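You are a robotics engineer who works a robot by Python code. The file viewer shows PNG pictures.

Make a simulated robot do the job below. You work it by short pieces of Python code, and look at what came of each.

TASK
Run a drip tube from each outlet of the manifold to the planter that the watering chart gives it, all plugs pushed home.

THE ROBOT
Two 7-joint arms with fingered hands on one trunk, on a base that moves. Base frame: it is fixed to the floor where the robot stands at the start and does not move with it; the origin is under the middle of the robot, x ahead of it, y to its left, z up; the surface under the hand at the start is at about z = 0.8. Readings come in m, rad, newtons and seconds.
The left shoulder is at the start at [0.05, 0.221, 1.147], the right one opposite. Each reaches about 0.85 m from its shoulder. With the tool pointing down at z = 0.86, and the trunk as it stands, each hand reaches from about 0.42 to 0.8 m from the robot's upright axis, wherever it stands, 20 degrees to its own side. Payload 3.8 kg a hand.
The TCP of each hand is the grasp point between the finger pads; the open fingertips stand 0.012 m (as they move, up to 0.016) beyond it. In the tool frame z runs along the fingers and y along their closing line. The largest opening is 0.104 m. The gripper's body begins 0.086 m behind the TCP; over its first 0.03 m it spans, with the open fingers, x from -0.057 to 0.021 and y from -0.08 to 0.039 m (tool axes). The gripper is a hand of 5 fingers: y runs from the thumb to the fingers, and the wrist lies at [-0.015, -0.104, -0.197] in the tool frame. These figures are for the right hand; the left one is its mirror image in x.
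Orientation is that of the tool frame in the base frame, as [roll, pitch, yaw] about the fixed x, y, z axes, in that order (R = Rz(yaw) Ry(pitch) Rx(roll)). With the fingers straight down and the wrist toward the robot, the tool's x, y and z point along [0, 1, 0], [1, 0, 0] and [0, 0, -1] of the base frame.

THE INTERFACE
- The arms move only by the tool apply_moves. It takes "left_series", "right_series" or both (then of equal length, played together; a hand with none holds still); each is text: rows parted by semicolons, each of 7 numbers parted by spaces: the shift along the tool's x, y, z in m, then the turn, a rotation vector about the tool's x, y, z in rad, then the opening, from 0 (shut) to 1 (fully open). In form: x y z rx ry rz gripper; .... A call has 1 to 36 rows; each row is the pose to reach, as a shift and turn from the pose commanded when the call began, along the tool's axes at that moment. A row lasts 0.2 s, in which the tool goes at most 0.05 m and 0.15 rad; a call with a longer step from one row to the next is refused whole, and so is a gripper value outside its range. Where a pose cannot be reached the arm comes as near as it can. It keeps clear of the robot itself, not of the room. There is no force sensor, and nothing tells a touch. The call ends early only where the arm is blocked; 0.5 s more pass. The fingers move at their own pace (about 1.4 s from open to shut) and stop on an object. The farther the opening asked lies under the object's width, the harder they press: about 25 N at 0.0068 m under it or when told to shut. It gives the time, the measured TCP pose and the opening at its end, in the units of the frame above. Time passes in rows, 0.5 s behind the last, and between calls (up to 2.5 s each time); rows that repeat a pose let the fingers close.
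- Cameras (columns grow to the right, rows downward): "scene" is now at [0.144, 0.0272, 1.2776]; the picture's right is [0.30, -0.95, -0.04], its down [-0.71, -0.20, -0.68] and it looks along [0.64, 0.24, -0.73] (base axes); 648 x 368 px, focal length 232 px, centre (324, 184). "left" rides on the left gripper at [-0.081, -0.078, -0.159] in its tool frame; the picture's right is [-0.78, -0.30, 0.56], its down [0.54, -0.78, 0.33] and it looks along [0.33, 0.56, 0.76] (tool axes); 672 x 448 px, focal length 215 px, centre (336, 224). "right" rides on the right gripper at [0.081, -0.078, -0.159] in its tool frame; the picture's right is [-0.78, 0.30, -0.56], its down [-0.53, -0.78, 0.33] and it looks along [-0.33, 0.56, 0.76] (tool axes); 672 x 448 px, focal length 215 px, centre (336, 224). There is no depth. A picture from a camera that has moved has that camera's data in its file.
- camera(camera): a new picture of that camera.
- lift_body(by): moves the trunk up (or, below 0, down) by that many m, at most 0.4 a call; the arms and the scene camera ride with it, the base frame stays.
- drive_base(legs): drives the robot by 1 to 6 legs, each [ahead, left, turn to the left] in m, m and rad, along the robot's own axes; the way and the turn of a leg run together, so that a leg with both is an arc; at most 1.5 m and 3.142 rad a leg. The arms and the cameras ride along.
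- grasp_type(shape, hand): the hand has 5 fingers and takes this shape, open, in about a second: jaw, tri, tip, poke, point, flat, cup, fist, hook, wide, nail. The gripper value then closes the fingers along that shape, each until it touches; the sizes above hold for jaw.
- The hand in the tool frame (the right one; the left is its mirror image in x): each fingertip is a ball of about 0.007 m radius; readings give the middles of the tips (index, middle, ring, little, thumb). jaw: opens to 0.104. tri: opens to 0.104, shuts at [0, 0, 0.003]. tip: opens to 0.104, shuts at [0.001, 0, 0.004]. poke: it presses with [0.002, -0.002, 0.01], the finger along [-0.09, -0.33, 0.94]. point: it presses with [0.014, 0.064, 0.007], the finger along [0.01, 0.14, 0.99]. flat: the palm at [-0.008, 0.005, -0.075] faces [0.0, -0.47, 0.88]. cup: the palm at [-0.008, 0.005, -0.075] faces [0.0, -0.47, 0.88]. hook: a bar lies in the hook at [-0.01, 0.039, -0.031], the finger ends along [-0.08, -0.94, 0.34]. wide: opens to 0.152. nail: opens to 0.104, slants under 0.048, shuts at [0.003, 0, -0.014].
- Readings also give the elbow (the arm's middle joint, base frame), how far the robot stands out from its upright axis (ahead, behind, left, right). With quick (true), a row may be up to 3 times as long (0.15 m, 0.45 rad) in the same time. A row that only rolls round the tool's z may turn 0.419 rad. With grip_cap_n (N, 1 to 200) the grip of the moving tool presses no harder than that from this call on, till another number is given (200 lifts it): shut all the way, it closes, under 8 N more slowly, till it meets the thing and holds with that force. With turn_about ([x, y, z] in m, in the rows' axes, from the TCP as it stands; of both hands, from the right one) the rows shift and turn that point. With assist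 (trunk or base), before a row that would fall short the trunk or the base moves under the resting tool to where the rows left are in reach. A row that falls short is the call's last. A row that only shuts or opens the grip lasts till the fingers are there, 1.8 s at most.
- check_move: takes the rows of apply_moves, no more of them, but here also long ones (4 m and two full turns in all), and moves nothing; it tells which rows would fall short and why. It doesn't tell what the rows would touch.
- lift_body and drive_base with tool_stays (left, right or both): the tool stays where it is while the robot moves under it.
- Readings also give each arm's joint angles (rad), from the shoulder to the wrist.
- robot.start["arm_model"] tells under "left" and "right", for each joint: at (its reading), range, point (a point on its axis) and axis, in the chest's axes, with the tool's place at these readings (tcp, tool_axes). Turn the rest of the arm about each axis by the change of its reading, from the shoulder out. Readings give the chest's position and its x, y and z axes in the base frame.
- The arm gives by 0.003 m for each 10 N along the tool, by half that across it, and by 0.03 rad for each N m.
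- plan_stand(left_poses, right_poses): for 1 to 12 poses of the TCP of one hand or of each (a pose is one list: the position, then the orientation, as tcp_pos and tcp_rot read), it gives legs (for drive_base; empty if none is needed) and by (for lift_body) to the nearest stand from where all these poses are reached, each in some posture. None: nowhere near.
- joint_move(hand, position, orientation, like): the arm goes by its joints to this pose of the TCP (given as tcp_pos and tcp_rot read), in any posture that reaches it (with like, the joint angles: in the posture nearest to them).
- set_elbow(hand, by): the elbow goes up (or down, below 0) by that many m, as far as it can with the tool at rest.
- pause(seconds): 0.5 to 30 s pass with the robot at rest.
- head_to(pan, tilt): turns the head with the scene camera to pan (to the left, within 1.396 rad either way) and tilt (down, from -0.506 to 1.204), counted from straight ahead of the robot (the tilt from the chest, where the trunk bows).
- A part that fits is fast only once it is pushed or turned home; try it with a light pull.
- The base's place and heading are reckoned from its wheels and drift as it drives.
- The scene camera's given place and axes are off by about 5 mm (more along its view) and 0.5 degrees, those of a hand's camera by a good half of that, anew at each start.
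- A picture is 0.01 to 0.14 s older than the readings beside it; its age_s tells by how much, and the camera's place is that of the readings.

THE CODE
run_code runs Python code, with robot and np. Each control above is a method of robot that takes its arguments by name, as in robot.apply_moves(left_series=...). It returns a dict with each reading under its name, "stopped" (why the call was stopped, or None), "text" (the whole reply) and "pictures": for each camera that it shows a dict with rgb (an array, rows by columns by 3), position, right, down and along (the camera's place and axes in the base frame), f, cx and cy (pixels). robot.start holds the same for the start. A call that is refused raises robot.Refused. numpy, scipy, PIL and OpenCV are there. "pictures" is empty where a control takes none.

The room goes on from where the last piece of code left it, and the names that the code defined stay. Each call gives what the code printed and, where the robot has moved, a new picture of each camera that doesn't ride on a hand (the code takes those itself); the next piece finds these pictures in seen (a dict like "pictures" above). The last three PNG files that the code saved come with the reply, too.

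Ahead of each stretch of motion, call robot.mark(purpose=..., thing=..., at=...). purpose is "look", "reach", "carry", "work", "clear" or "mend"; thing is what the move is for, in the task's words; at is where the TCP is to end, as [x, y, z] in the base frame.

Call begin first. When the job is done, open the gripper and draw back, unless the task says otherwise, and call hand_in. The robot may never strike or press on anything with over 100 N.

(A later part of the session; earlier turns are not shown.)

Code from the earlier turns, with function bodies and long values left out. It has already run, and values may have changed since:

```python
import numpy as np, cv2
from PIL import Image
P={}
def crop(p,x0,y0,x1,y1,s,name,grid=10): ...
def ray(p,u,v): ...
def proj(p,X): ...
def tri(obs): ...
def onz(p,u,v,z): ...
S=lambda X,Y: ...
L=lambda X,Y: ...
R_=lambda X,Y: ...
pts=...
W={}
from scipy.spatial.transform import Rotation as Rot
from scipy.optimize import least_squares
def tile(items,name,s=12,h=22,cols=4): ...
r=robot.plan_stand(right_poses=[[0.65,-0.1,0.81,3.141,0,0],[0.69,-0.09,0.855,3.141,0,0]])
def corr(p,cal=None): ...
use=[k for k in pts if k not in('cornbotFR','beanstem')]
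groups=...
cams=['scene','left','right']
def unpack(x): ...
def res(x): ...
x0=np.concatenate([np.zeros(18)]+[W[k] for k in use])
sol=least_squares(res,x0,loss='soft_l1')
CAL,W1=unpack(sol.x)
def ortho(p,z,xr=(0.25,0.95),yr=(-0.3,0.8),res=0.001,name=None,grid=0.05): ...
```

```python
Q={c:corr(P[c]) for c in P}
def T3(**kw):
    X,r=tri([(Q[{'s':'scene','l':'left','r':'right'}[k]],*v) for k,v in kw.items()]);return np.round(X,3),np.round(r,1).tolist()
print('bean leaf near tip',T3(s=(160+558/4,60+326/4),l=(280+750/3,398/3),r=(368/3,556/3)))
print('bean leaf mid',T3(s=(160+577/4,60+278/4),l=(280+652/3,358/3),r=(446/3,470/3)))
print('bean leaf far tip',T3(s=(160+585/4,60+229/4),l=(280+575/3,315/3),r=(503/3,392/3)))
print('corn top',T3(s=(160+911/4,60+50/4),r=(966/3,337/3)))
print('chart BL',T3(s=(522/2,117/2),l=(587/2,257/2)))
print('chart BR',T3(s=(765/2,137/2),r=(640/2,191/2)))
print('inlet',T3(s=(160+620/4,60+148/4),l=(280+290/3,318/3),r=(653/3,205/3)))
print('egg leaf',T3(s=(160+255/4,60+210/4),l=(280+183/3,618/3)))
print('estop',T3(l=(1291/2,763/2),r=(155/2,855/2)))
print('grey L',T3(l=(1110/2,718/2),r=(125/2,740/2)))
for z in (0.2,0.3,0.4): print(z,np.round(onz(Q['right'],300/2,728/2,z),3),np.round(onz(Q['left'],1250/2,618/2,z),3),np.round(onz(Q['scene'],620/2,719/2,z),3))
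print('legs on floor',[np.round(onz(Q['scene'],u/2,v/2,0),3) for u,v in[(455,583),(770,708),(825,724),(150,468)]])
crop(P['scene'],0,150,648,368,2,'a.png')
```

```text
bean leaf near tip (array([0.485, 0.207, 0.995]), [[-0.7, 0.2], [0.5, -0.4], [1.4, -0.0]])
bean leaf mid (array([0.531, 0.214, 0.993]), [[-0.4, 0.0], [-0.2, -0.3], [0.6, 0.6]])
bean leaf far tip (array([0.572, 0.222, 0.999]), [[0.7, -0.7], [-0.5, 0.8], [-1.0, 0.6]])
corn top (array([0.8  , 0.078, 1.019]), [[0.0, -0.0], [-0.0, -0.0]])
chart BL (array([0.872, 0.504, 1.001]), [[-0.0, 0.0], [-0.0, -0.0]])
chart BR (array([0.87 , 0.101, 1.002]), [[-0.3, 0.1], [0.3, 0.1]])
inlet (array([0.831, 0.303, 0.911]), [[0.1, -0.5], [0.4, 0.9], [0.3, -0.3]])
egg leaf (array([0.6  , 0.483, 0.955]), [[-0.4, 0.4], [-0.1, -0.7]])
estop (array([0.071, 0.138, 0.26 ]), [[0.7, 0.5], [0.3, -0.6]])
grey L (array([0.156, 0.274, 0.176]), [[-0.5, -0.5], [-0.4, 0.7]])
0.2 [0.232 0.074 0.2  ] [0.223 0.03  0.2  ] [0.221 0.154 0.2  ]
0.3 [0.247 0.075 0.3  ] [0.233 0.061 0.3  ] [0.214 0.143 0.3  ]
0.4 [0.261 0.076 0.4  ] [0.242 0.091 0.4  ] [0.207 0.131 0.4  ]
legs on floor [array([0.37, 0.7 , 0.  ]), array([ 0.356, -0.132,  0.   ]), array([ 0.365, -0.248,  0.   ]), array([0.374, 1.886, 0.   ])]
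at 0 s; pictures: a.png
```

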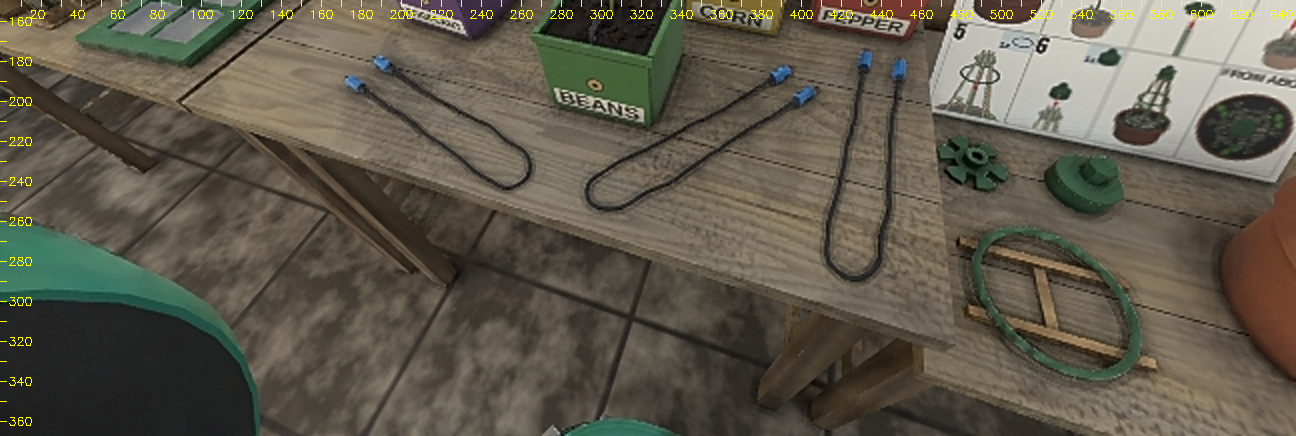

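```python
AM=robot.start['arm_model']
def fk(h,q):
    m=AM[h];T=np.eye(4);js=[]
    for i in range(7):
        a=np.array(m['axis'][i]);a=a/np.linalg.norm(a);p=np.array(m['point'][i])
        js.append((T@np.r_[p,1])[:3])
        Rr=Rot.from_rotvec(a*(q[i]-m['at'][i])).as_matrix();Ti=np.eye(4);Ti[:3,:3]=Rr;Ti[:3,3]=p-Rr@p;T=T@Ti
    return (T@np.r_[m['tcp'],1])[:3],T[:3,:3]@np.array(m['tool_axes']).T,js
def Rz(a):return Rot.from_euler('z',a).as_matrix()
def Ry(a):return Rot.from_euler('y',a).as_matrix()
def Rx(a):return Rot.from_euler('x',a).as_matrix()
D=np.radians
def Rtool(h,yaw,pitch,roll=0):
    # plug along yaw; tool pitched forward by pitch; rolled about plug axis
    R0=np.array([[1,0,0],[0,-1,0],[0,0,-1.]]).T if h=='right' else np.array([[-1,0,0],[0,1,0],[0,0,-1.]]).T
    return Rz(D(yaw))@Rx(D(roll))@Ry(-D(pitch))@R0
print(Rtool('right',0,25).round(2))
CH0=np.array(robot.start['chest position']);CR0=np.array(robot.start['chest axes']).T
def ik(h,pos,Rm,base=(0,0,0),q0=None,ch=CH0,cr=CR0,n=6):
    B=Rz(base[2]);c=B@ch+[base[0],base[1],0];C=B@cr
    p=C.T@(np.array(pos)-c);Rr=C.T@Rm;rg=np.array(AM[h]['range']);mid=rg.mean(1);half=(rg[:,1]-rg[:,0])/2
    def f(q):
        a,b,_=fk(h,q);return np.r_[(a-p)*100,Rot.from_matrix(b@Rr.T).as_rotvec()*30,0.1*((q-mid)/half)**3]
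    best=None;rs=np.random.RandomState(0)
    for i in range(n):
        s=np.array(AM[h]['at'] if q0 is None else q0) if i==0 else mid+half*rs.uniform(-.7,.7,7)
        o=least_squares(f,np.clip(s,rg[:,0]+1e-3,rg[:,1]-1e-3),bounds=(rg[:,0],rg[:,1]),max_nfev=60)
        if best is None or o.cost<best.cost-1e-4:best=o
    a,b,js=fk(h,best.x)
    return best.x,np.linalg.norm(a-p),C@js[3]+c,C@js[5]+c
def show(n,h,pos,yaw,pitch,roll=0,base=(0,0,0),**k):
    q,e,el,wr=ik(h,pos,Rtool(h,yaw,pitch,roll),base,**k);print(n,h,base,'err %.3f'%e,'q',q.round(2),'elbow',el.round(2),'wrist',wr.round(2))
for b in [(0.08,0,0)]:
    show('B1','left',[.591,.009,.81],-50,25,0,b,n=3)
    show('corn','left',[.655,.094,.863],0,25,0,b,n=3)
    show('o2','left',[.762,.327,.856],0,25,0,b,n=3)
    show('o3','left',[.762,.277,.856],0,25,0,b,n=3)
    show('C1','left',[.645,-.095,.81],0,25,0,b,n=3)
    show('C1','right',[.645,-.095,.81],0,25,0,b,n=3)
    show('pep','right',[.695,-.086,.863],0,25,0,b,n=3)
def pose(pos,Rm): return list(map(float,pos))+list(map(float,Rot.from_matrix(Rm).as_euler('xyz')))
print(robot.plan_stand(left_poses=[pose([.591,.009,.81],Rtool('left',-50,25)),pose([.655,.094,.863],Rtool('left',0,25)),pose([.762,.327,.856],Rtool('left',0,25))])['text'])
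print(robot.plan_stand(right_poses=[pose([.645,-.139,.81],Rtool('right',0,25)),pose([.695,-.086,.863],Rtool('right',0,25)),pose([.762,.277,.856],Rtool('right',0,25))])['text'])
```

```text
[[ 0.91  0.    0.42]
 [ 0.   -1.    0.  ]
 [ 0.42  0.   -0.91]]
Traceback (most recent call last):
  File "code8", line 35, in <module>
    show('B1','left',[.591,.009,.81],-50,25,0,b,n=3)
    ~~~~^^^^^^^^^^^^^^^^^^^^^^^^^^^^^^^^^^^^^^^^^^^^
TypeError: show() got multiple values for argument 'n'
at 0 s; pictures: none, as the robot has not moved
```

```python
def show(nm,h,pos,yaw,pitch,roll=0,base=(0,0,0),**k):
    q,e,el,wr=ik(h,pos,Rtool(h,yaw,pitch,roll),base,**k);print(nm,h,base,'err %.3f'%e,'q',q.round(2),'elbow',el.round(2),'wrist',wr.round(2))
for b in [(0.08,0,0)]:
    show('B1','left',[.591,.009,.81],-50,25,0,b,n=3)
    show('corn','left',[.655,.094,.863],0,25,0,b,n=3)
    show('o2','left',[.762,.327,.856],0,25,0,b,n=3)
    show('o3','left',[.762,.277,.856],0,25,0,b,n=3)
    show('C1','left',[.645,-.095,.81],0,25,0,b,n=3)
    show('C1','right',[.645,-.095,.81],0,25,0,b,n=3)
    show('pep','right',[.695,-.086,.863],0,25,0,b,n=3)
def pose(pos,Rm): return list(map(float,pos))+list(map(float,Rot.from_matrix(Rm).as_euler('xyz')))
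print(robot.plan_stand(left_poses=[pose([.591,.009,.81],Rtool('left',-50,25)),pose([.655,.094,.863],Rtool('left',0,25)),pose([.762,.327,.856],Rtool('left',0,25))])['text'])
print(robot.plan_stand(right_poses=[pose([.645,-.139,.81],Rtool('right',0,25)),pose([.695,-.086,.863],Rtool('right',0,25)),pose([.762,.277,.856],Rtool('right',0,25))])['text'])
for h in AM:
    pp=np.array(AM[h]['point']);print(np.linalg.norm(pp[3]-pp[1]),np.linalg.norm(pp[5]-pp[3]))
```

```text
B1 left (0.08, 0, 0) err 0.000 q [ 0.5   0.2  -0.81  1.88 -0.24 -1.56  1.63] elbow [0.25 0.26 0.88] wrist [0.45 0.02 0.98]
corn left (0.08, 0, 0) err 0.000 q [ 0.68 -0.19 -0.5   1.47 -0.71 -1.94  1.94] elbow [0.3  0.15 0.92] wrist [ 0.56 -0.01  1.04]
o2 left (0.08, 0, 0) err 0.000 q [ 0.88  0.13 -0.18  1.18 -0.46 -1.55  1.73] elbow [0.35 0.26 0.95] wrist [0.66 0.22 1.03]
o3 left (0.08, 0, 0) err 0.000 q [ 0.9   0.09 -0.28  1.17 -0.46 -1.61  1.82] elbow [0.35 0.24 0.95] wrist [0.66 0.17 1.03]
C1 left (0.08, 0, 0) err 0.007 q [ 1.34 -0.4  -1.57  0.66  0.6  -1.8   2.79] elbow [0.37 0.08 1.05] wrist [ 0.54 -0.19  0.98]
C1 right (0.08, 0, 0) err 0.000 q [ 1.69  0.22 -2.03  1.45 -2.08  1.65 -0.08] elbow [ 0.42 -0.26  1.13] wrist [0.55 0.01 0.98]
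pep right (0.08, 0, 0) err 0.000 q [ 1.78  0.14 -2.01  1.26 -2.    1.63 -0.25] elbow [ 0.42 -0.23  1.15] wrist [0.6  0.02 1.04]
legs: [[0.0, 0.0, -0.262]]
by: -0.2
legs: [[0.15, 0.375, 0.0]]
by: -0.1
0.293518585442217 0.3293267222683274
0.2935115670633782 0.32922809722136415
at 0 s; pictures: scene
```

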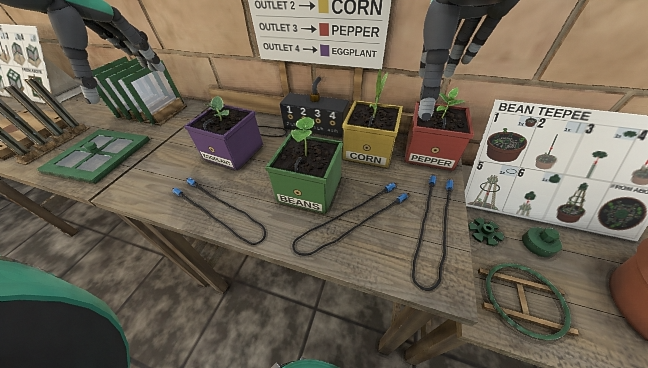

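```python
for z in (0.3,0.45,0.6,0.8): print(z,np.round(onz(Q['right'],270/2,845/2,z),3),np.round(onz(Q['left'],1325/2,722/2,z),3),np.round(onz(Q['right'],270/2,895/2,z),3))
def ik(h,pos,Rm,base=(0,0,0),q0=None,ch=CH0,cr=CR0,n=1,ez=1.15):
    B=Rz(base[2]);c=B@ch+[base[0],base[1],0];C=B@cr
    p=C.T@(np.array(pos)-c);Rr=C.T@Rm;rg=np.array(AM[h]['range']);mid=rg.mean(1);half=(rg[:,1]-rg[:,0])/2
    def f(q):
        a,b,js=fk(h,q);return np.r_[(a-p)*100,Rot.from_matrix(b@Rr.T).as_rotvec()*30,0.1*((q-mid)/half)**3,((C@js[3]+c)[2]-ez)*2]
    best=None;rs=np.random.RandomState(0)
    for i in range(n):
        s=np.array(AM[h]['at'] if q0 is None else q0) if i==0 else mid+half*rs.uniform(-.7,.7,7)
        o=least_squares(f,np.clip(s,rg[:,0]+1e-3,rg[:,1]-1e-3),bounds=(rg[:,0],rg[:,1]),max_nfev=80)
        if best is None or o.cost<best.cost-1e-4:best=o
    a,b,js=fk(h,best.x)
    return best.x,np.linalg.norm(a-p),C@js[3]+c,C@js[5]+c
for b in [(0.11,0.18,0),(0.11,0.12,0)]:
    show('B1','left',[.591,.009,.81],-50,28,0,b)
    show('B2','left',[.562,-.024,.81],-50,28,0,b)
    for ro in(0,-20,-30): show('corn %d'%ro,'left',[.655,.094,.863],0,28,ro,b)
    show('o2','left',[.762,.327,.856],0,28,-15,b)
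    show('C2','right',[.642,-.139,.81],0,28,0,b)
    show('pep','right',[.695,-.086,.863],0,28,0,b)
    for ro in(0,20,30):show('o3 %d'%ro,'right',[.762,.277,.856],0,28,ro,b)
b=(0.07,0.6,0)
show('A1','right',[.453,.55,.81],73,28,0,b);show('A2','right',[.411,.563,.81],73,28,0,b)
show('egg','right',[.528,.523,.863],-6,28,15,b);show('o4','right',[.762,.227,.856],0,28,0,b);show('o1','right',[.762,.378,.856],0,28,0,b)
show('D1','right',[.697,.69,.81],90,20,0,b);show('D2','right',[.74,.68,.81],90,20,0,b);show('beans','right',[.445,.2175,.863],0,28,0,b)
print(robot.check_move(left_series='0 0 0.05 0 0 0 1')['text'])
```

```text
0.3 [0.113 0.019 0.3  ] [0.111 0.087 0.3  ] [ 0.064 -0.018  0.3  ]
0.45 [0.155 0.028 0.45 ] [0.143 0.129 0.45 ] [ 0.113 -0.003  0.45 ]
0.6 [0.196 0.037 0.6  ] [0.176 0.171 0.6  ] [0.162 0.012 0.6  ]
0.8 [0.252 0.05  0.8  ] [0.218 0.227 0.8  ] [0.228 0.032 0.8  ]
B1 left (0.11, 0.18, 0) err 0.000 q [ 1.73 -0.23 -2.09  1.46  0.87 -1.36  2.82] elbow [0.44 0.31 1.14] wrist [0.44 0.02 0.98]
B2 left (0.11, 0.18, 0) err 0.000 q [ 1.72 -0.35 -2.09  1.4   0.91 -1.4   2.85] elbow [0.43 0.28 1.13] wrist [ 0.41 -0.01  0.98]
corn 0 left (0.11, 0.18, 0) err 0.008 q [ 1.06 -0.4  -1.01  0.91 -0.18 -2.01  2.54] elbow [0.38 0.27 1.  ] wrist [ 0.55 -0.01  1.03]
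corn -20 left (0.11, 0.18, 0) err 0.000 q [ 1.32 -0.05 -1.38  1.29  0.64 -1.85  3.  ] elbow [0.43 0.36 1.04] wrist [0.55 0.05 1.06]
corn -30 left (0.11, 0.18, 0) err 0.000 q [ 1.21  0.04 -1.25  1.43  0.59 -1.78  3.  ] elbow [0.42 0.39 1.01] wrist [0.55 0.09 1.06]
o2 left (0.11, 0.18, 0) err 0.000 q [ 1.67  0.44 -1.81  1.34  1.01 -1.43  2.81] elbow [0.44 0.5  1.13] wrist [0.66 0.27 1.04]
C2 right (0.11, 0.18, 0) err 0.000 q [ 1.79  0.91 -2.17  1.89 -2.4   1.48 -0.18] elbow [ 0.36 -0.26  1.15] wrist [ 0.54 -0.03  0.98]
pep right (0.11, 0.18, 0) err 0.000 q [ 1.78  0.74 -1.99  1.73 -2.29  1.58 -0.29] elbow [ 0.39 -0.22  1.15] wrist [0.59 0.02 1.03]
o3 0 right (0.11, 0.18, 0) err 0.032 q [ 1.47 -0.4  -1.57  0.52 -2.5   1.65 -0.47] elbow [0.41 0.1  1.08] wrist [0.63 0.34 1.03]
o3 20 right (0.11, 0.18, 0) err 0.000 q [ 1.56 -0.4  -1.74  0.41 -2.05  1.4  -0.42] elbow [0.41 0.1  1.1 ] wrist [0.66 0.32 1.05]
o3 30 right (0.11, 0.18, 0) err 0.000 q [ 1.72 -0.22 -2.02  0.74 -1.66  1.21 -0.24] elbow [0.44 0.05 1.14] wrist [0.66 0.28 1.05]
B1 left (0.11, 0.12, 0) err 0.000 q [ 1.74 -0.03 -2.09  1.68  0.77 -1.39  2.85] elbow [0.45 0.31 1.14] wrist [0.44 0.02 0.98]
B2 left (0.11, 0.12, 0) err 0.000 q [ 1.73 -0.14 -2.08  1.64  0.82 -1.44  2.9 ] elbow [0.45 0.28 1.14] wrist [ 0.41 -0.01  0.98]
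corn 0 left (0.11, 0.12, 0) err 0.000 q [ 0.75 -0.37 -0.7   1.25 -0.7  -2.01  2.21] elbow [0.33 0.22 0.94] wrist [ 0.55 -0.01  1.03]
corn -20 left (0.11, 0.12, 0) err 0.000 q [ 0.58 -0.4  -0.5   1.51 -0.64 -1.87  2.16] elbow [0.3  0.22 0.92] wrist [0.55 0.05 1.06]
corn -30 left (0.11, 0.12, 0) err 0.000 q [ 0.53 -0.4  -0.42  1.61 -0.54 -1.82  2.15] elbow [0.28 0.22 0.91] wrist [0.55 0.09 1.06]
o2 left (0.11, 0.12, 0) err 0.000 q [ 1.73  0.57 -1.9   1.41  1.05 -1.34  2.77] elbow [0.42 0.48 1.14] wrist [0.66 0.27 1.04]
C2 right (0.11, 0.12, 0) err 0.000 q [ 1.79  0.73 -2.17  1.87 -2.32  1.55 -0.07] elbow [ 0.39 -0.28  1.15] wrist [ 0.54 -0.03  0.98]
pep right (0.11, 0.12, 0) err 0.000 q [ 1.78  0.58 -1.98  1.67 -2.22  1.64 -0.21] elbow [ 0.42 -0.24  1.15] wrist [0.59 0.02 1.03]
o3 0 right (0.11, 0.12, 0) err 0.062 q [ 1.46 -0.4  -1.57  0.61 -2.5   1.65 -0.41] elbow [0.41 0.04 1.08] wrist [0.6  0.3  1.03]
o3 20 right (0.11, 0.12, 0) err 0.028 q [ 1.51 -0.4  -1.57  0.52 -2.25  1.43 -0.35] elbow [0.41 0.04 1.1 ] wrist [0.63 0.28 1.05]
o3 30 right (0.11, 0.12, 0) err 0.012 q [ 1.52 -0.4  -1.58  0.46 -2.13  1.32 -0.35] elbow [0.41 0.04 1.1 ] wrist [0.64 0.27 1.05]
A1 right (0.07, 0.6, 0) err 0.004 q [ 2.1   0.43 -2.57  2.4  -2.86  1.11 -0.17] elbow [0.38 0.27 1.23] wrist [0.32 0.49 0.98]
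A2 right (0.07, 0.6, 0) err 0.003 q [ 2.08  0.3  -2.57  2.48 -2.86  1.25 -0.03] elbow [0.39 0.31 1.23] wrist [0.28 0.5  0.98]
egg right (0.07, 0.6, 0) err 0.000 q [ 1.77  0.44 -1.91  2.   -2.    1.73  0.34] elbow [0.4  0.28 1.15] wrist [0.43 0.59 1.05]
o4 right (0.07, 0.6, 0) err 0.000 q [ 1.76  0.65 -2.06  1.15 -2.18  1.22 -0.62] elbow [0.37 0.23 1.15] wrist [0.66 0.33 1.02]
o1 right (0.07, 0.6, 0) err 0.000 q [ 1.76  0.33 -2.08  1.1  -2.09  1.38 -0.46] elbow [0.41 0.31 1.15] wrist [0.66 0.48 1.02]
D1 right (0.07, 0.6, 0) err 0.000 q [ 1.75  0.09 -2.14  1.18 -2.05  0.56 -1.47] elbow [0.41 0.38 1.14] wrist [0.59 0.61 0.99]
D2 right (0.07, 0.6, 0) err 0.000 q [ 1.73 -0.   -2.22  0.93 -1.71  0.46 -1.77] elbow [0.41 0.4  1.13] wrist [0.64 0.6  0.99]
beans right (0.07, 0.6, 0) err 0.000 q [ 0.23  1.65 -0.59  2.5  -2.65  1.59 -0.31] elbow [0.14 0.09 1.15] wrist [0.34 0.32 1.03]
every row is in reach
left fingertips at the last pose, as now bent (base frame): [[0.456, 0.438, 1.079], [0.457, 0.455, 1.078], [0.458, 0.472, 1.082], [0.455, 0.487, 1.101], [0.339, 0.444, 1.08]]
at 0 s; pictures: scene
```

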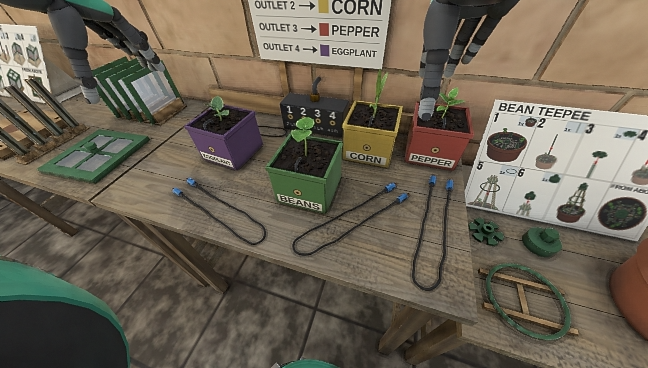

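```python
qL=[1.5,0.4,-1.6,1.5,0.9,-1.5,2.4]
for b in [(0.06,0.0,0),(0.06,-0.05,0)]:
  for ez in (1.15,1.1):
    show('B1','left',[.591,.009,.81],-50,28,0,b,q0=qL,ez=ez)
    show('B2','left',[.562,-.024,.81],-50,28,0,b,q0=qL,ez=ez)
    for ro in(0,-15,-30): show('corn %d'%ro,'left',[.655,.094,.863],0,28,ro,b,q0=qL,ez=ez)
    show('o2','left',[.762,.327,.856],0,28,-15,b,q0=qL,ez=ez)
# wrist ring radius from right camera silhouette
r0=robot.start
Rr=Rot.from_euler('xyz',r0['right_tcp_rot']).as_matrix();t=np.array(r0['right_tcp_pos'])
w=t+Rr@[-0.015,-0.104,-0.197];ax=Rr@[0,0.6,0.8]
for u,v in[(1150,520),(1300,560),(935,860),(810,365)]:
    o,d=ray(Q['right'],u/2,v/2);n=np.cross(d,ax);n/=np.linalg.norm(n)
    s=np.linalg.lstsq(np.stack([d,-ax],1),w-o,rcond=None)[0]
    print(abs((w-o)@n).round(3),s.round(3))
```

```text
B1 left (0.06, 0.0, 0) err 0.000 q [ 1.74  0.37 -2.11  1.84  0.61 -1.26  2.71] elbow [0.39 0.3  1.14] wrist [0.44 0.02 0.98]
B2 left (0.06, 0.0, 0) err 0.000 q [ 1.74  0.27 -2.11  1.86  0.64 -1.34  2.79] elbow [0.4  0.28 1.14] wrist [ 0.41 -0.01  0.98]
corn 0 left (0.06, 0.0, 0) err 0.000 q [ 1.75  0.22 -1.96  1.41  1.04 -1.69  2.99] elbow [0.4  0.26 1.15] wrist [ 0.55 -0.01  1.03]
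corn -15 left (0.06, 0.0, 0) err 0.000 q [ 1.69  0.41 -1.81  1.54  1.02 -1.56  3.  ] elbow [0.39 0.31 1.13] wrist [0.55 0.04 1.05]
corn -30 left (0.06, 0.0, 0) err 0.000 q [ 1.63  0.57 -1.71  1.64  1.06 -1.37  3.  ] elbow [0.37 0.36 1.12] wrist [0.55 0.09 1.06]
o2 left (0.06, 0.0, 0) err 0.000 q [ 1.73  0.65 -1.95  1.12  1.14 -1.13  2.46] elbow [0.36 0.38 1.14] wrist [0.66 0.27 1.04]
B1 left (0.06, 0.0, 0) err 0.000 q [ 1.55  0.45 -1.9   1.84  0.5  -1.35  2.56] elbow [0.38 0.32 1.09] wrist [0.44 0.02 0.98]
B2 left (0.06, 0.0, 0) err 0.000 q [ 1.56  0.35 -1.92  1.86  0.52 -1.44  2.64] elbow [0.39 0.3  1.09] wrist [ 0.41 -0.01  0.98]
corn 0 left (0.06, 0.0, 0) err 0.000 q [ 1.56  0.27 -1.71  1.41  0.8  -1.83  2.88] elbow [0.4  0.27 1.1 ] wrist [ 0.55 -0.01  1.03]
corn -15 left (0.06, 0.0, 0) err 0.000 q [ 1.54  0.43 -1.62  1.54  0.88 -1.66  2.93] elbow [0.38 0.32 1.1 ] wrist [0.55 0.04 1.05]
corn -30 left (0.06, 0.0, 0) err 0.000 q [ 1.51  0.58 -1.57  1.64  0.97 -1.45  2.96] elbow [0.37 0.36 1.1 ] wrist [0.55 0.09 1.06]
o2 left (0.06, 0.0, 0) err 0.000 q [ 1.5   0.68 -1.53  1.12  0.89 -1.27  2.37] elbow [0.35 0.38 1.1 ] wrist [0.66 0.27 1.04]
B1 left (0.06, -0.05, 0) err 0.000 q [ 1.74  0.54 -2.12  1.93  0.54 -1.22  2.67] elbow [0.37 0.3  1.14] wrist [0.44 0.02 0.98]
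B2 left (0.06, -0.05, 0) err 0.000 q [ 1.74  0.44 -2.12  1.97  0.56 -1.32  2.75] elbow [0.39 0.27 1.14] wrist [ 0.41 -0.01  0.98]
corn 0 left (0.06, -0.05, 0) err 0.000 q [ 1.75  0.38 -1.95  1.53  0.98 -1.68  2.96] elbow [0.39 0.25 1.15] wrist [ 0.55 -0.01  1.03]
corn -15 left (0.06, -0.05, 0) err 0.000 q [ 1.74  0.55 -1.87  1.63  1.03 -1.5   2.97] elbow [0.37 0.3  1.14] wrist [0.55 0.04 1.05]
corn -30 left (0.06, -0.05, 0) err 0.000 q [ 1.73  0.7  -1.84  1.69  1.11 -1.28  2.97] elbow [0.35 0.34 1.14] wrist [0.55 0.09 1.06]
o2 left (0.06, -0.05, 0) err 0.000 q [ 1.73  0.71 -1.96  1.07  1.17 -1.07  2.36] elbow [0.35 0.34 1.14] wrist [0.66 0.27 1.04]
B1 left (0.06, -0.05, 0) err 0.000 q [ 1.54  0.62 -1.89  1.93  0.45 -1.3   2.51] elbow [0.36 0.32 1.09] wrist [0.44 0.02 0.98]
B2 left (0.06, -0.05, 0) err 0.000 q [ 1.55  0.53 -1.92  1.97  0.46 -1.4   2.6 ] elbow [0.37 0.3  1.09] wrist [ 0.41 -0.01  0.98]
corn 0 left (0.06, -0.05, 0) err 0.000 q [ 1.55  0.43 -1.7   1.53  0.76 -1.81  2.85] elbow [0.38 0.27 1.1 ] wrist [ 0.55 -0.01  1.03]
corn -15 left (0.06, -0.05, 0) err 0.000 q [ 1.52  0.58 -1.6   1.63  0.85 -1.63  2.88] elbow [0.37 0.31 1.1 ] wrist [0.55 0.04 1.05]
corn -30 left (0.06, -0.05, 0) err 0.000 q [ 1.5   0.72 -1.54  1.69  0.97 -1.42  2.88] elbow [0.34 0.34 1.1 ] wrist [0.55 0.09 1.06]
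o2 left (0.06, -0.05, 0) err 0.000 q [ 1.49  0.74 -1.51  1.07  0.91 -1.21  2.27] elbow [0.34 0.35 1.1 ] wrist [0.66 0.27 1.04]
0.029 [0.097 0.082]
0.029 [0.093 0.069]
0.034 [0.094 0.079]
0.049 [0.146 0.166]
at 0 s; pictures: none, as the robot has not moved
```

```python
from scipy.interpolate import PchipInterpolator
from scipy.spatial.transform import Slerp
ST={'r':robot.start}
def meas(h,r=None):
    r=r or ST['r'];return np.array(r[h+'_tcp_pos']),Rot.from_euler('xyz',r[h+'_tcp_rot']).as_matrix()
CMD={h:meas(h) for h in('left','right')};GR={'left':1.0,'right':1.0}
def sync(hs=('left','right')):
    for h in hs: CMD[h]=meas(h)
def rep(h,r=None):
    r=r or ST['r'];p,Rm=meas(h,r)
    print(h,'t',r['t'],'stopped',r['stopped'],'pos',p.round(4),'gap',r[h+'_finger_gap'],'elbow',r[h+'_elbow'],'q',r[h+'_joint angles'])
    print('   tips',r[h+'_fingertips'],'chest',r['chest position'],'base',r['robot x, y, heading'])
def path(h,wps,v=0.04,w=0.12,n=None,ease=True):
    ps=[CMD[h][0]]+[np.array(a[0],float) for a in wps];Rs=[CMD[h][1]]+[a[1] for a in wps];gs=[GR[h]]
    for a in wps: gs.append(gs[-1] if len(a)<3 or a[2] is None else a[2])
    s=[0]
    for i in range(1,len(ps)):
        s.append(s[-1]+max(np.linalg.norm(ps[i]-ps[i-1])/v,np.linalg.norm(Rot.from_matrix(Rs[i]@Rs[i-1].T).as_rotvec())/w,0.3))
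    s=np.array(s);fp=PchipInterpolator(s,np.array(ps));fr=Slerp(s,Rot.from_matrix(Rs))
    N=n or int(np.ceil(s[-1]+(2 if ease and s[-1]>2 else 0)))
    while True:
        sp=np.ones(N)
        if ease and N>=4: sp[0]=sp[-1]=0.35;sp[1]=sp[-2]=0.75
        t=np.minimum(np.cumsum(sp)/sp.sum()*s[-1],s[-1])
        pp=fp(t);rr=fr(t);allp=np.vstack([ps[0],pp]);allr=Rot.concatenate([Rot.from_matrix(Rs[0]),rr])
        if np.linalg.norm(np.diff(allp,axis=0),axis=1).max()<0.048 and (allr[1:]*allr[:-1].inv()).magnitude().max()<0.145: break
        N+=1
    return [(pp[i],rr[i].as_matrix(),float(np.interp(t[i],s,gs))) for i in range(N)]
def rows(h,pl):
    p0,R0=CMD[h]
    return '; '.join(' '.join('%.5f'%x for x in np.r_[R0.T@(p-p0),Rot.from_matrix(R0.T@Rm).as_rotvec(),g]) for p,Rm,g in pl)
def play(plans,resync=True,check=False,**kw):
    N=max(len(p) for p in plans.values());plans={h:p+[p[-1]]*(N-len(p)) for h,p in plans.items()}
    a={h+'_series':rows(h,p) for h,p in plans.items()}
    if check: print(N,'rows',robot.check_move(**a)['text']);return
    r=robot.apply_moves(**a,**kw);ST['r']=r
    for h,p in plans.items():
        CMD[h]=(p[-1][0],p[-1][1]);GR[h]=p[-1][2];m=meas(h)
        print(h,N,'rows; err mm',((m[0]-CMD[h][0])*1000).round(1),'deg',np.degrees(Rot.from_matrix(m[1]@CMD[h][1].T).as_rotvec()).round(2));rep(h)
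        if resync or r['stopped']: CMD[h]=m
    if r['stopped']: print(r['text'])
    return r
IM=[]
def snap(c):
    r=robot.camera(camera=c);p=r['pictures'][c];p['cam']=c
    if 'left_tcp_pos' in r: ST['r']=r
    p['st']=ST['r'];IM.append(p);return p
def big(p,name,s=2): Image.fromarray(cv2.resize(p['rgb'],None,fx=s,fy=s,interpolation=cv2.INTER_CUBIC)).save(name)
robot.mark(purpose='reach',thing='plug of the drip tube for the corn planter',at=[0.591,0.009,0.812])
ST['r']=robot.grasp_type(shape='tip',hand='left');rep('left')
ST['r']=robot.drive_base(legs=[[0.06,0,0]]);sync();rep('left');rep('right')
pl=snap('left');pr=snap('right');ps=snap('scene');big(pl,'a.png');big(pr,'b.png')
```

```text
left t 0.9 stopped None pos [0.3984 0.4448 1.131 ] gap 0.1036 elbow [0.0754, 0.5078, 1.0837] q [0.248, 1.274, 0.695, 2.002, 1.393, -1.796, 0.237]
   tips [[-0.0001, 0.0576, 0.0028], [0.01, -0.0032, -0.0431], [0.0257, -0.0074, -0.0509], [0.0362, -0.0098, -0.0564], [-0.0003, -0.0592, 0.0021]] chest [0.0108, 0.0012, 1.1526] base [0.0021, 0.0016, -0.003]
left t 2.4 stopped None pos [0.4596 0.4431 1.1311] gap 0.1043 elbow [0.138, 0.504, 1.0841] q [0.25, 1.276, 0.693, 2.002, 1.393, -1.796, 0.237]
   tips [[0.0003, 0.0578, 0.0019], [0.0092, -0.0043, -0.0465], [0.0248, -0.0067, -0.0547], [0.0364, -0.0075, -0.0616], [-0.0001, -0.0599, 0.0024]] chest [0.0712, 0.0002, 1.1515] base [0.0572, 0.0013, -0.001]
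right t 2.4 stopped None pos [5.3050e-01 4.0000e-04 1.1326e+00] gap 0.1037 elbow [0.3904, -0.3042, 1.1735] q [1.754, 0.363, -1.07, 1.854, -2.07, 1.937, -1.89]
   tips [[0.0059, 0.0577, 0.003], [-0.0116, 0.0588, 0.0043], [-0.0286, 0.0594, 0.0], [-0.0426, 0.0575, -0.019], [0.0005, -0.0591, 0.0025]] chest [0.0712, 0.0002, 1.1515] base [0.0572, 0.0013, -0.001]
at 2 s; pictures: scene, a.png, b.png
```

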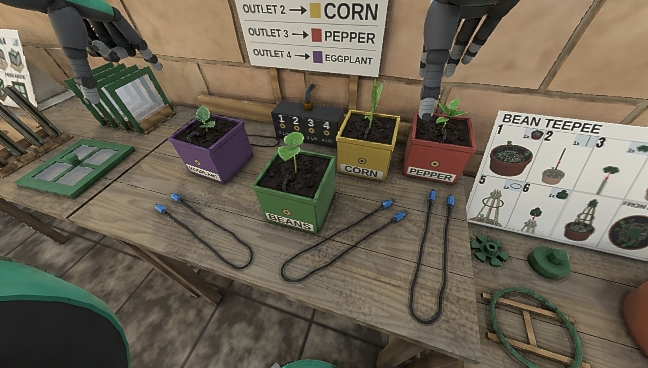

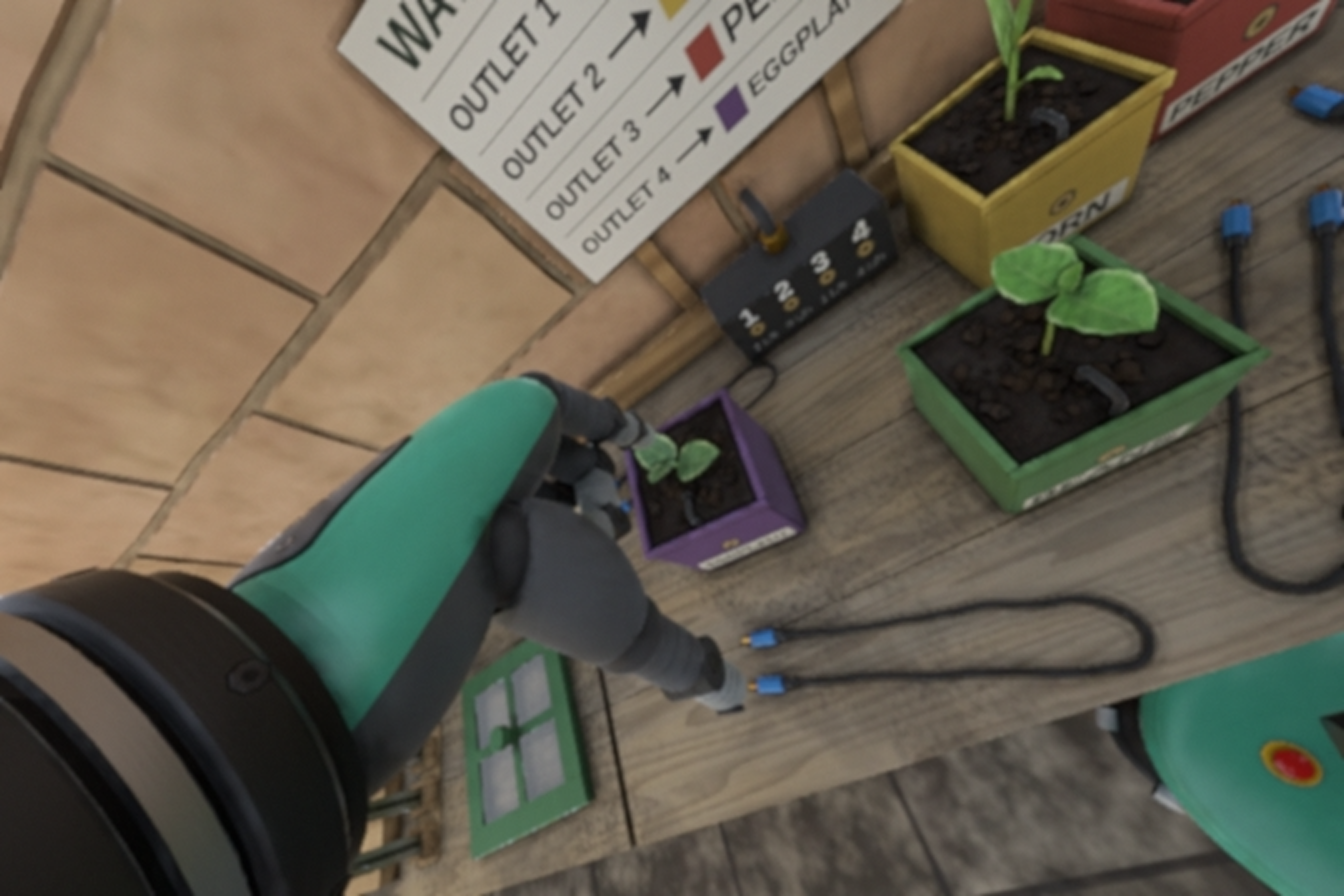

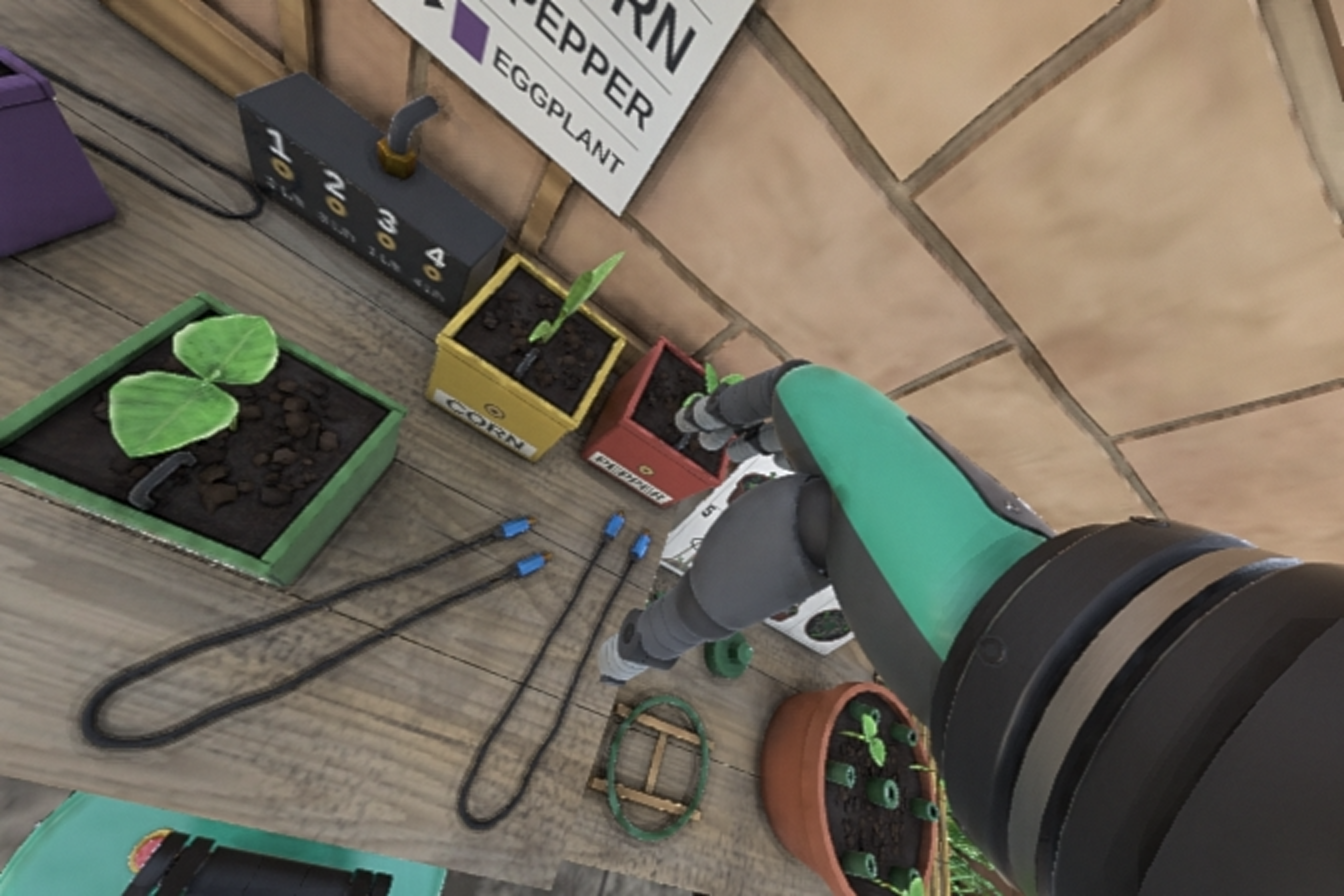

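```python
IM0=[P['scene'],P['left'],P['right']]
for p in IM0: p['st']=robot.start
pL=path('left',[([0.53,0.16,1.10],Rtool('left',-58,15),0.7),([0.56,0.05,1.02],Rtool('left',-45,25),0.45)])
pR=path('right',[([0.47,-0.24,1.14],CMD['right'][1],1.0)])
play({'left':pL,'right':pR},check=True)
play({'left':pL,'right':pR})
pl=snap('left');big(pl,'a.png')
```

```text
13 rows every row is in reach
left fingertips at the last pose, as now bent (base frame): [[0.6, 0.09, 1.019], [0.535, 0.066, 1.059], [0.521, 0.077, 1.06], [0.51, 0.086, 1.061], [0.516, 0.006, 1.019]]
right fingertips at the last pose, as now bent (base frame): [[0.528, -0.234, 1.137], [0.529, -0.251, 1.136], [0.529, -0.268, 1.14], [0.527, -0.283, 1.159], [0.411, -0.24, 1.138]]
left 13 rows; err mm [ 0.  -0.9  1.8] deg [0.23 0.12 0.2 ]
left t 5.5 stopped None pos [0.56   0.0491 1.0218] gap 0.0479 elbow [0.3398, 0.3568, 1.2647] q [-0.923, 2.569, 1.227, 2.108, 1.157, -1.477, 2.492]
   tips [[-0.0003, 0.0296, 0.0039], [0.0092, -0.0043, -0.0465], [0.0249, -0.0071, -0.0558], [0.0364, -0.0085, -0.0609], [0.0001, -0.0327, 0.0029]] chest [0.069, -0.001, 1.1541] base [0.0568, 0.0013, -0.001]
right 13 rows; err mm [-1.1  0.5  0.3] deg [-0.   -0.13 -0.  ]
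right t 5.5 stopped None pos [ 0.4689 -0.2395  1.1403] gap 0.1039 elbow [0.204, -0.4985, 1.183] q [1.897, 1.304, -1.098, 2.258, -1.642, 1.667, -2.218]
   tips [[0.0059, 0.0577, 0.003], [-0.0116, 0.0588, 0.0043], [-0.0286, 0.0594, 0.0], [-0.0426, 0.0575, -0.019], [0.0005, -0.0591, 0.0025]] chest [0.069, -0.001, 1.1541] base [0.0568, 0.0013, -0.001]
at 5 s; pictures: scene, a.png
```

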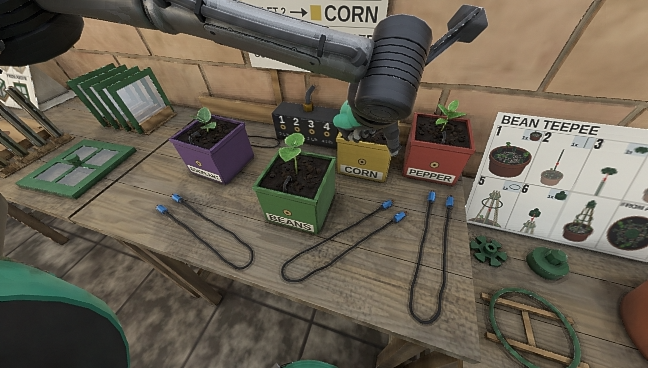

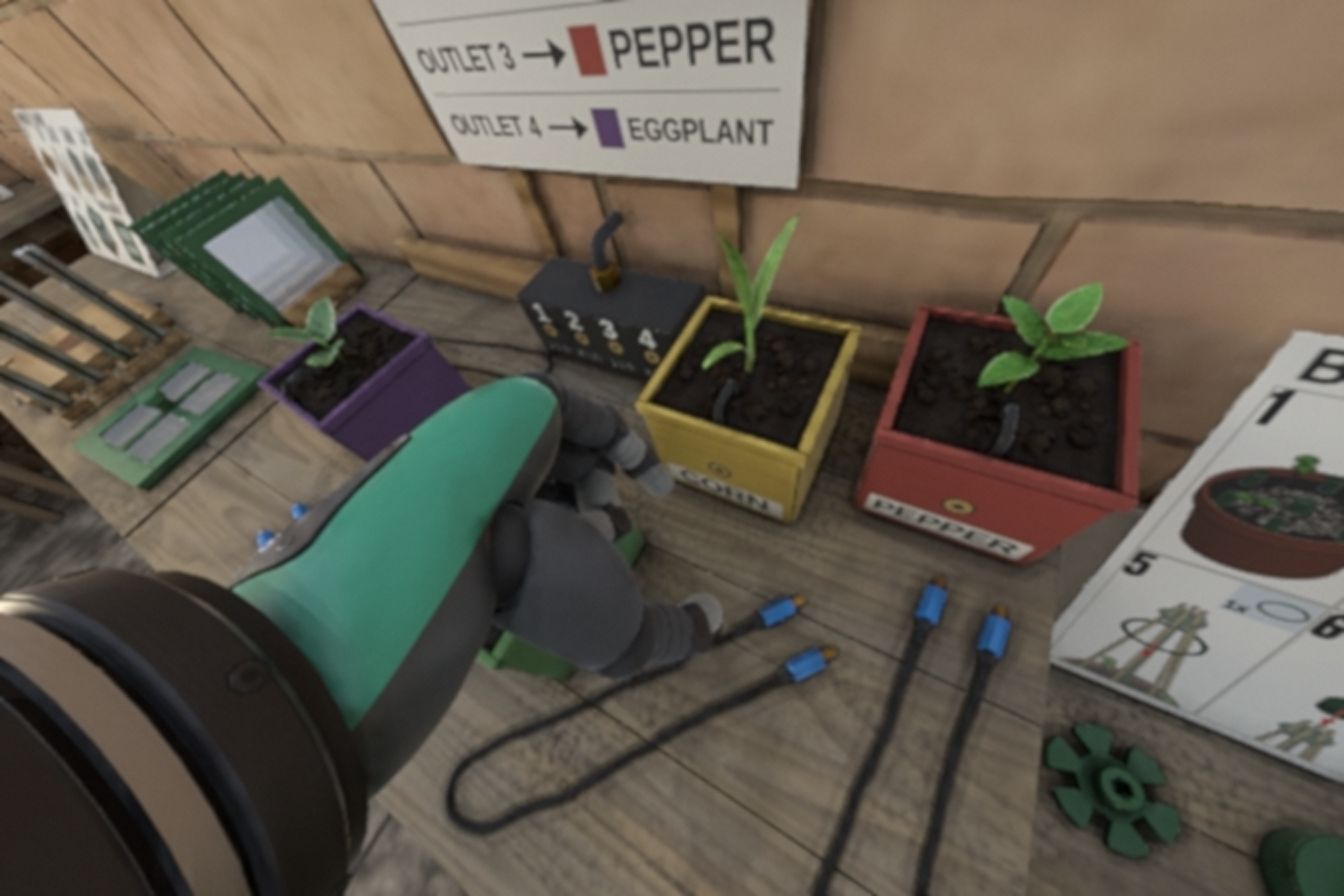

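```python
def chk(h,wps):
    pl_=[(np.array(a[0]),a[1],0.4) for a in wps]
    print(robot.check_move(**{h+'_series':rows(h,pl_)})['text'])
chk('left',[([0.59,0.01,0.9],Rtool('left',-45,25)),([0.591,0.009,0.812],Rtool('left',-45,25)),([0.6,0.05,0.87],Rtool('left',-20,25,-10)),([0.62,0.094,0.865],Rtool('left',0,25,-15)),([0.655,0.094,0.865],Rtool('left',0,25,-15)),([0.6,0.05,0.92],Rtool('left',-20,25,-10)),([0.562,-0.024,0.812],Rtool('left',-48,25)),([0.66,0.15,0.97],Rtool('left',-10,25)),([0.72,0.327,0.9],Rtool('left',0,25)),([0.762,0.327,0.856],Rtool('left',0,25))])
crop(pl,340,200,530,360,6,'a.png')
```

```text
left hand would fall short: row 1, 2, 3, 4, 5, 6, 7, 8, 9, 10 (row 1: joint 1, 2 at its end (1 is at the shoulder); short by 0.098 m and 0.0 rad; another posture of the arm reaches the last pose; with assist the robot looks for a place from which the rows are in reach)
left fingertips at the last pose, as now bent (base frame): [[0.764, 0.355, 0.851], [0.734, 0.322, 0.893], [0.715, 0.319, 0.894], [0.703, 0.318, 0.895], [0.763, 0.293, 0.852]]
at 5 s; pictures: scene, a.png
```

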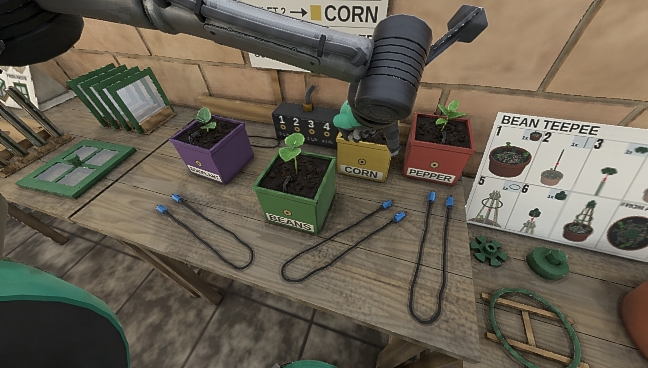

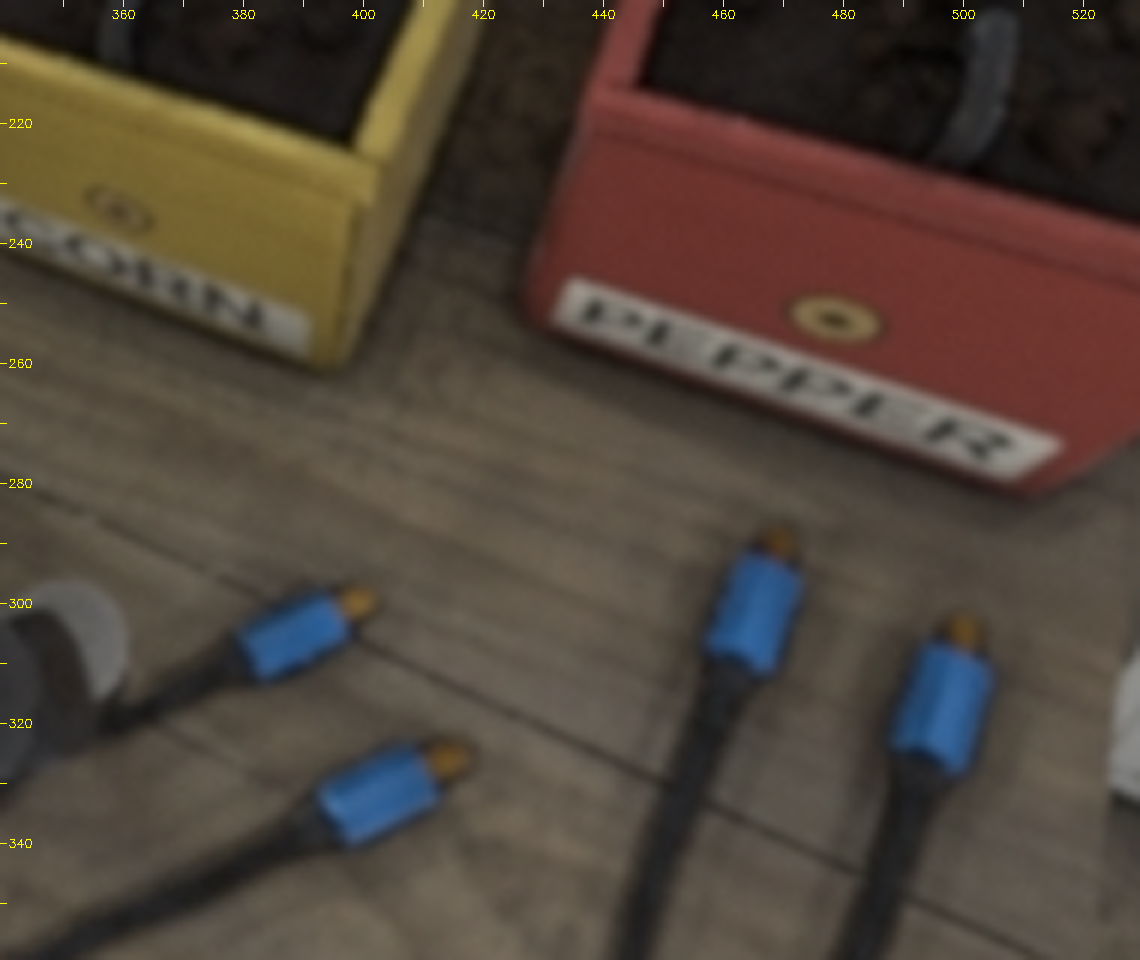

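```python
def chest(r=None):
    r=r or ST['r'];return np.array(r['chest position']),np.array(r['chest axes']).T
def ikn(h,pos,Rm,q0=None,ez=1.15,n=1):
    c,C=chest();return ik(h,pos,Rm,(0,0,0),q0=q0 if q0 is not None else ST['r'][h+'_joint angles'],ch=c,cr=C,ez=ez,n=n)
def jpath(h,q0,q1,n=9):
    c,C=chest()
    for s in np.linspace(0,1,n):
        a,b,js=fk(h,np.array(q0)*(1-s)+np.array(q1)*s);print('%.2f'%s,'tcp',(C@a+c).round(2),'elbow',(C@js[3]+c).round(2),'wrist',(C@js[5]+c).round(2))
q0=ST['r']['left_joint angles']
for q_s in ([1.74,0.4,-2.0,1.9,0.7,-1.3,2.6],[1.74,0.4,-2.0,1.9,-2.4,1.3,-0.5]):
    q1,e,el,wr=ikn('left',[0.55,0.02,1.02],Rtool('left',-45,25),q0=q_s,ez=1.2);print(q1.round(2),e,el.round(2))
    jpath('left',q0,q1)
```

```text
[ 1.91  0.53 -1.63  2.08  1.01 -1.71  2.44] 2.970889045368786e-06 [0.37 0.34 1.2 ]
0.00 tcp [0.56 0.05 1.02] elbow [0.34 0.35 1.27] wrist [0.42 0.04 1.2 ]
0.12 tcp [0.6  0.24 1.08] elbow [0.26 0.42 1.3 ] wrist [0.45 0.16 1.23]
0.25 tcp [0.58 0.39 1.1 ] elbow [0.19 0.47 1.28] wrist [0.45 0.28 1.25]
0.38 tcp [0.54 0.46 1.07] elbow [0.14 0.5  1.22] wrist [0.43 0.36 1.23]
0.50 tcp [0.54 0.43 1.01] elbow [0.14 0.51 1.15] wrist [0.43 0.37 1.2 ]
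0.62 tcp [0.57 0.33 0.98] elbow [0.19 0.5  1.09] wrist [0.46 0.32 1.17]
0.75 tcp [0.58 0.2  0.99] elbow [0.26 0.46 1.08] wrist [0.47 0.22 1.18]
0.88 tcp [0.57 0.08 1.01] elbow [0.33 0.41 1.12] wrist [0.45 0.11 1.2 ]
1.00 tcp [0.55 0.02 1.02] elbow [0.37 0.34 1.2 ] wrist [0.41 0.01 1.19]
[ 1.93  0.53 -1.64  2.08 -2.13  1.7  -0.69] 2.097800786026727e-06 [0.37 0.34 1.2 ]
0.00 tcp [0.56 0.05 1.02] elbow [0.34 0.35 1.27] wrist [0.42 0.04 1.2 ]
0.12 tcp [0.65 0.16 1.13] elbow [0.26 0.42 1.3 ] wrist [0.45 0.16 1.23]
0.25 tcp [0.67 0.26 1.21] elbow [0.18 0.47 1.28] wrist [0.45 0.28 1.25]
0.38 tcp [0.65 0.3  1.22] elbow [0.14 0.5  1.22] wrist [0.43 0.36 1.23]
0.50 tcp [0.63 0.26 1.19] elbow [0.14 0.51 1.15] wrist [0.43 0.37 1.2 ]
0.62 tcp [0.6  0.15 1.14] elbow [0.19 0.5  1.09] wrist [0.46 0.32 1.17]
0.75 tcp [0.55 0.04 1.09] elbow [0.27 0.46 1.08] wrist [0.47 0.22 1.18]
0.88 tcp [ 0.52 -0.01  1.02] elbow [0.33 0.41 1.13] wrist [0.45 0.11 1.2 ]
1.00 tcp [0.55 0.02 1.02] elbow [0.37 0.34 1.2 ] wrist [0.41 0.01 1.19]
at 5 s; pictures: none, as the robot has not moved
```

```python
tp=[0.575,0.02,1.0];tR=Rtool('left',-45,25)
q1,e,el,wr=ikn('left',tp,tR,q0=[1.93,0.53,-1.64,2.08,-2.13,1.7,-0.69],ez=1.22);print(q1.round(2),el)
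robot.mark(purpose='mend',thing='left arm posture, on the way to the plug of the corn tube',at=tp)
ST['r']=robot.joint_move(hand='left',position=tp,orientation=pose(tp,tR)[3:],like=list(map(float,q1)));sync();rep('left')
chk('left',[([0.59,0.01,0.9],Rtool('left',-45,25)),([0.591,0.009,0.812],Rtool('left',-45,25)),([0.6,0.05,0.87],Rtool('left',-20,25,-10)),([0.62,0.094,0.865],Rtool('left',0,25,-15)),([0.655,0.094,0.865],Rtool('left',0,25,-15)),([0.6,0.05,0.92],Rtool('left',-20,25,-10)),([0.562,-0.024,0.812],Rtool('left',-48,25)),([0.66,0.15,0.97],Rtool('left',-10,25)),([0.72,0.327,0.9],Rtool('left',0,25)),([0.762,0.327,0.856],Rtool('left',0,25))])
pl2=snap('left');big(pl2,'a.png')
```

```text
[ 2.01  0.5  -1.79  2.01 -2.11  1.56 -0.67] [0.36900435 0.33401453 1.22194231]
left t 11.2 stopped None pos [0.5771 0.0197 1.0006] gap 0.0464 elbow [0.3704, 0.3348, 1.2174] q [2.0, 0.503, -1.765, 2.012, -2.115, 1.578, -0.681]
   tips [[-0.0005, 0.0307, 0.0038], [0.0092, -0.0043, -0.0465], [0.0246, -0.0073, -0.0548], [0.0362, -0.0081, -0.0609], [-0.0003, -0.0318, 0.0029]] chest [0.0705, -0.0011, 1.151] base [0.0568, 0.0013, -0.001]
every row is in reach
left fingertips at the last pose, as now bent (base frame): [[0.761, 0.359, 0.853], [0.731, 0.324, 0.895], [0.713, 0.321, 0.896], [0.701, 0.32, 0.896], [0.76, 0.296, 0.853]]
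at 11 s; pictures: scene, a.png
```

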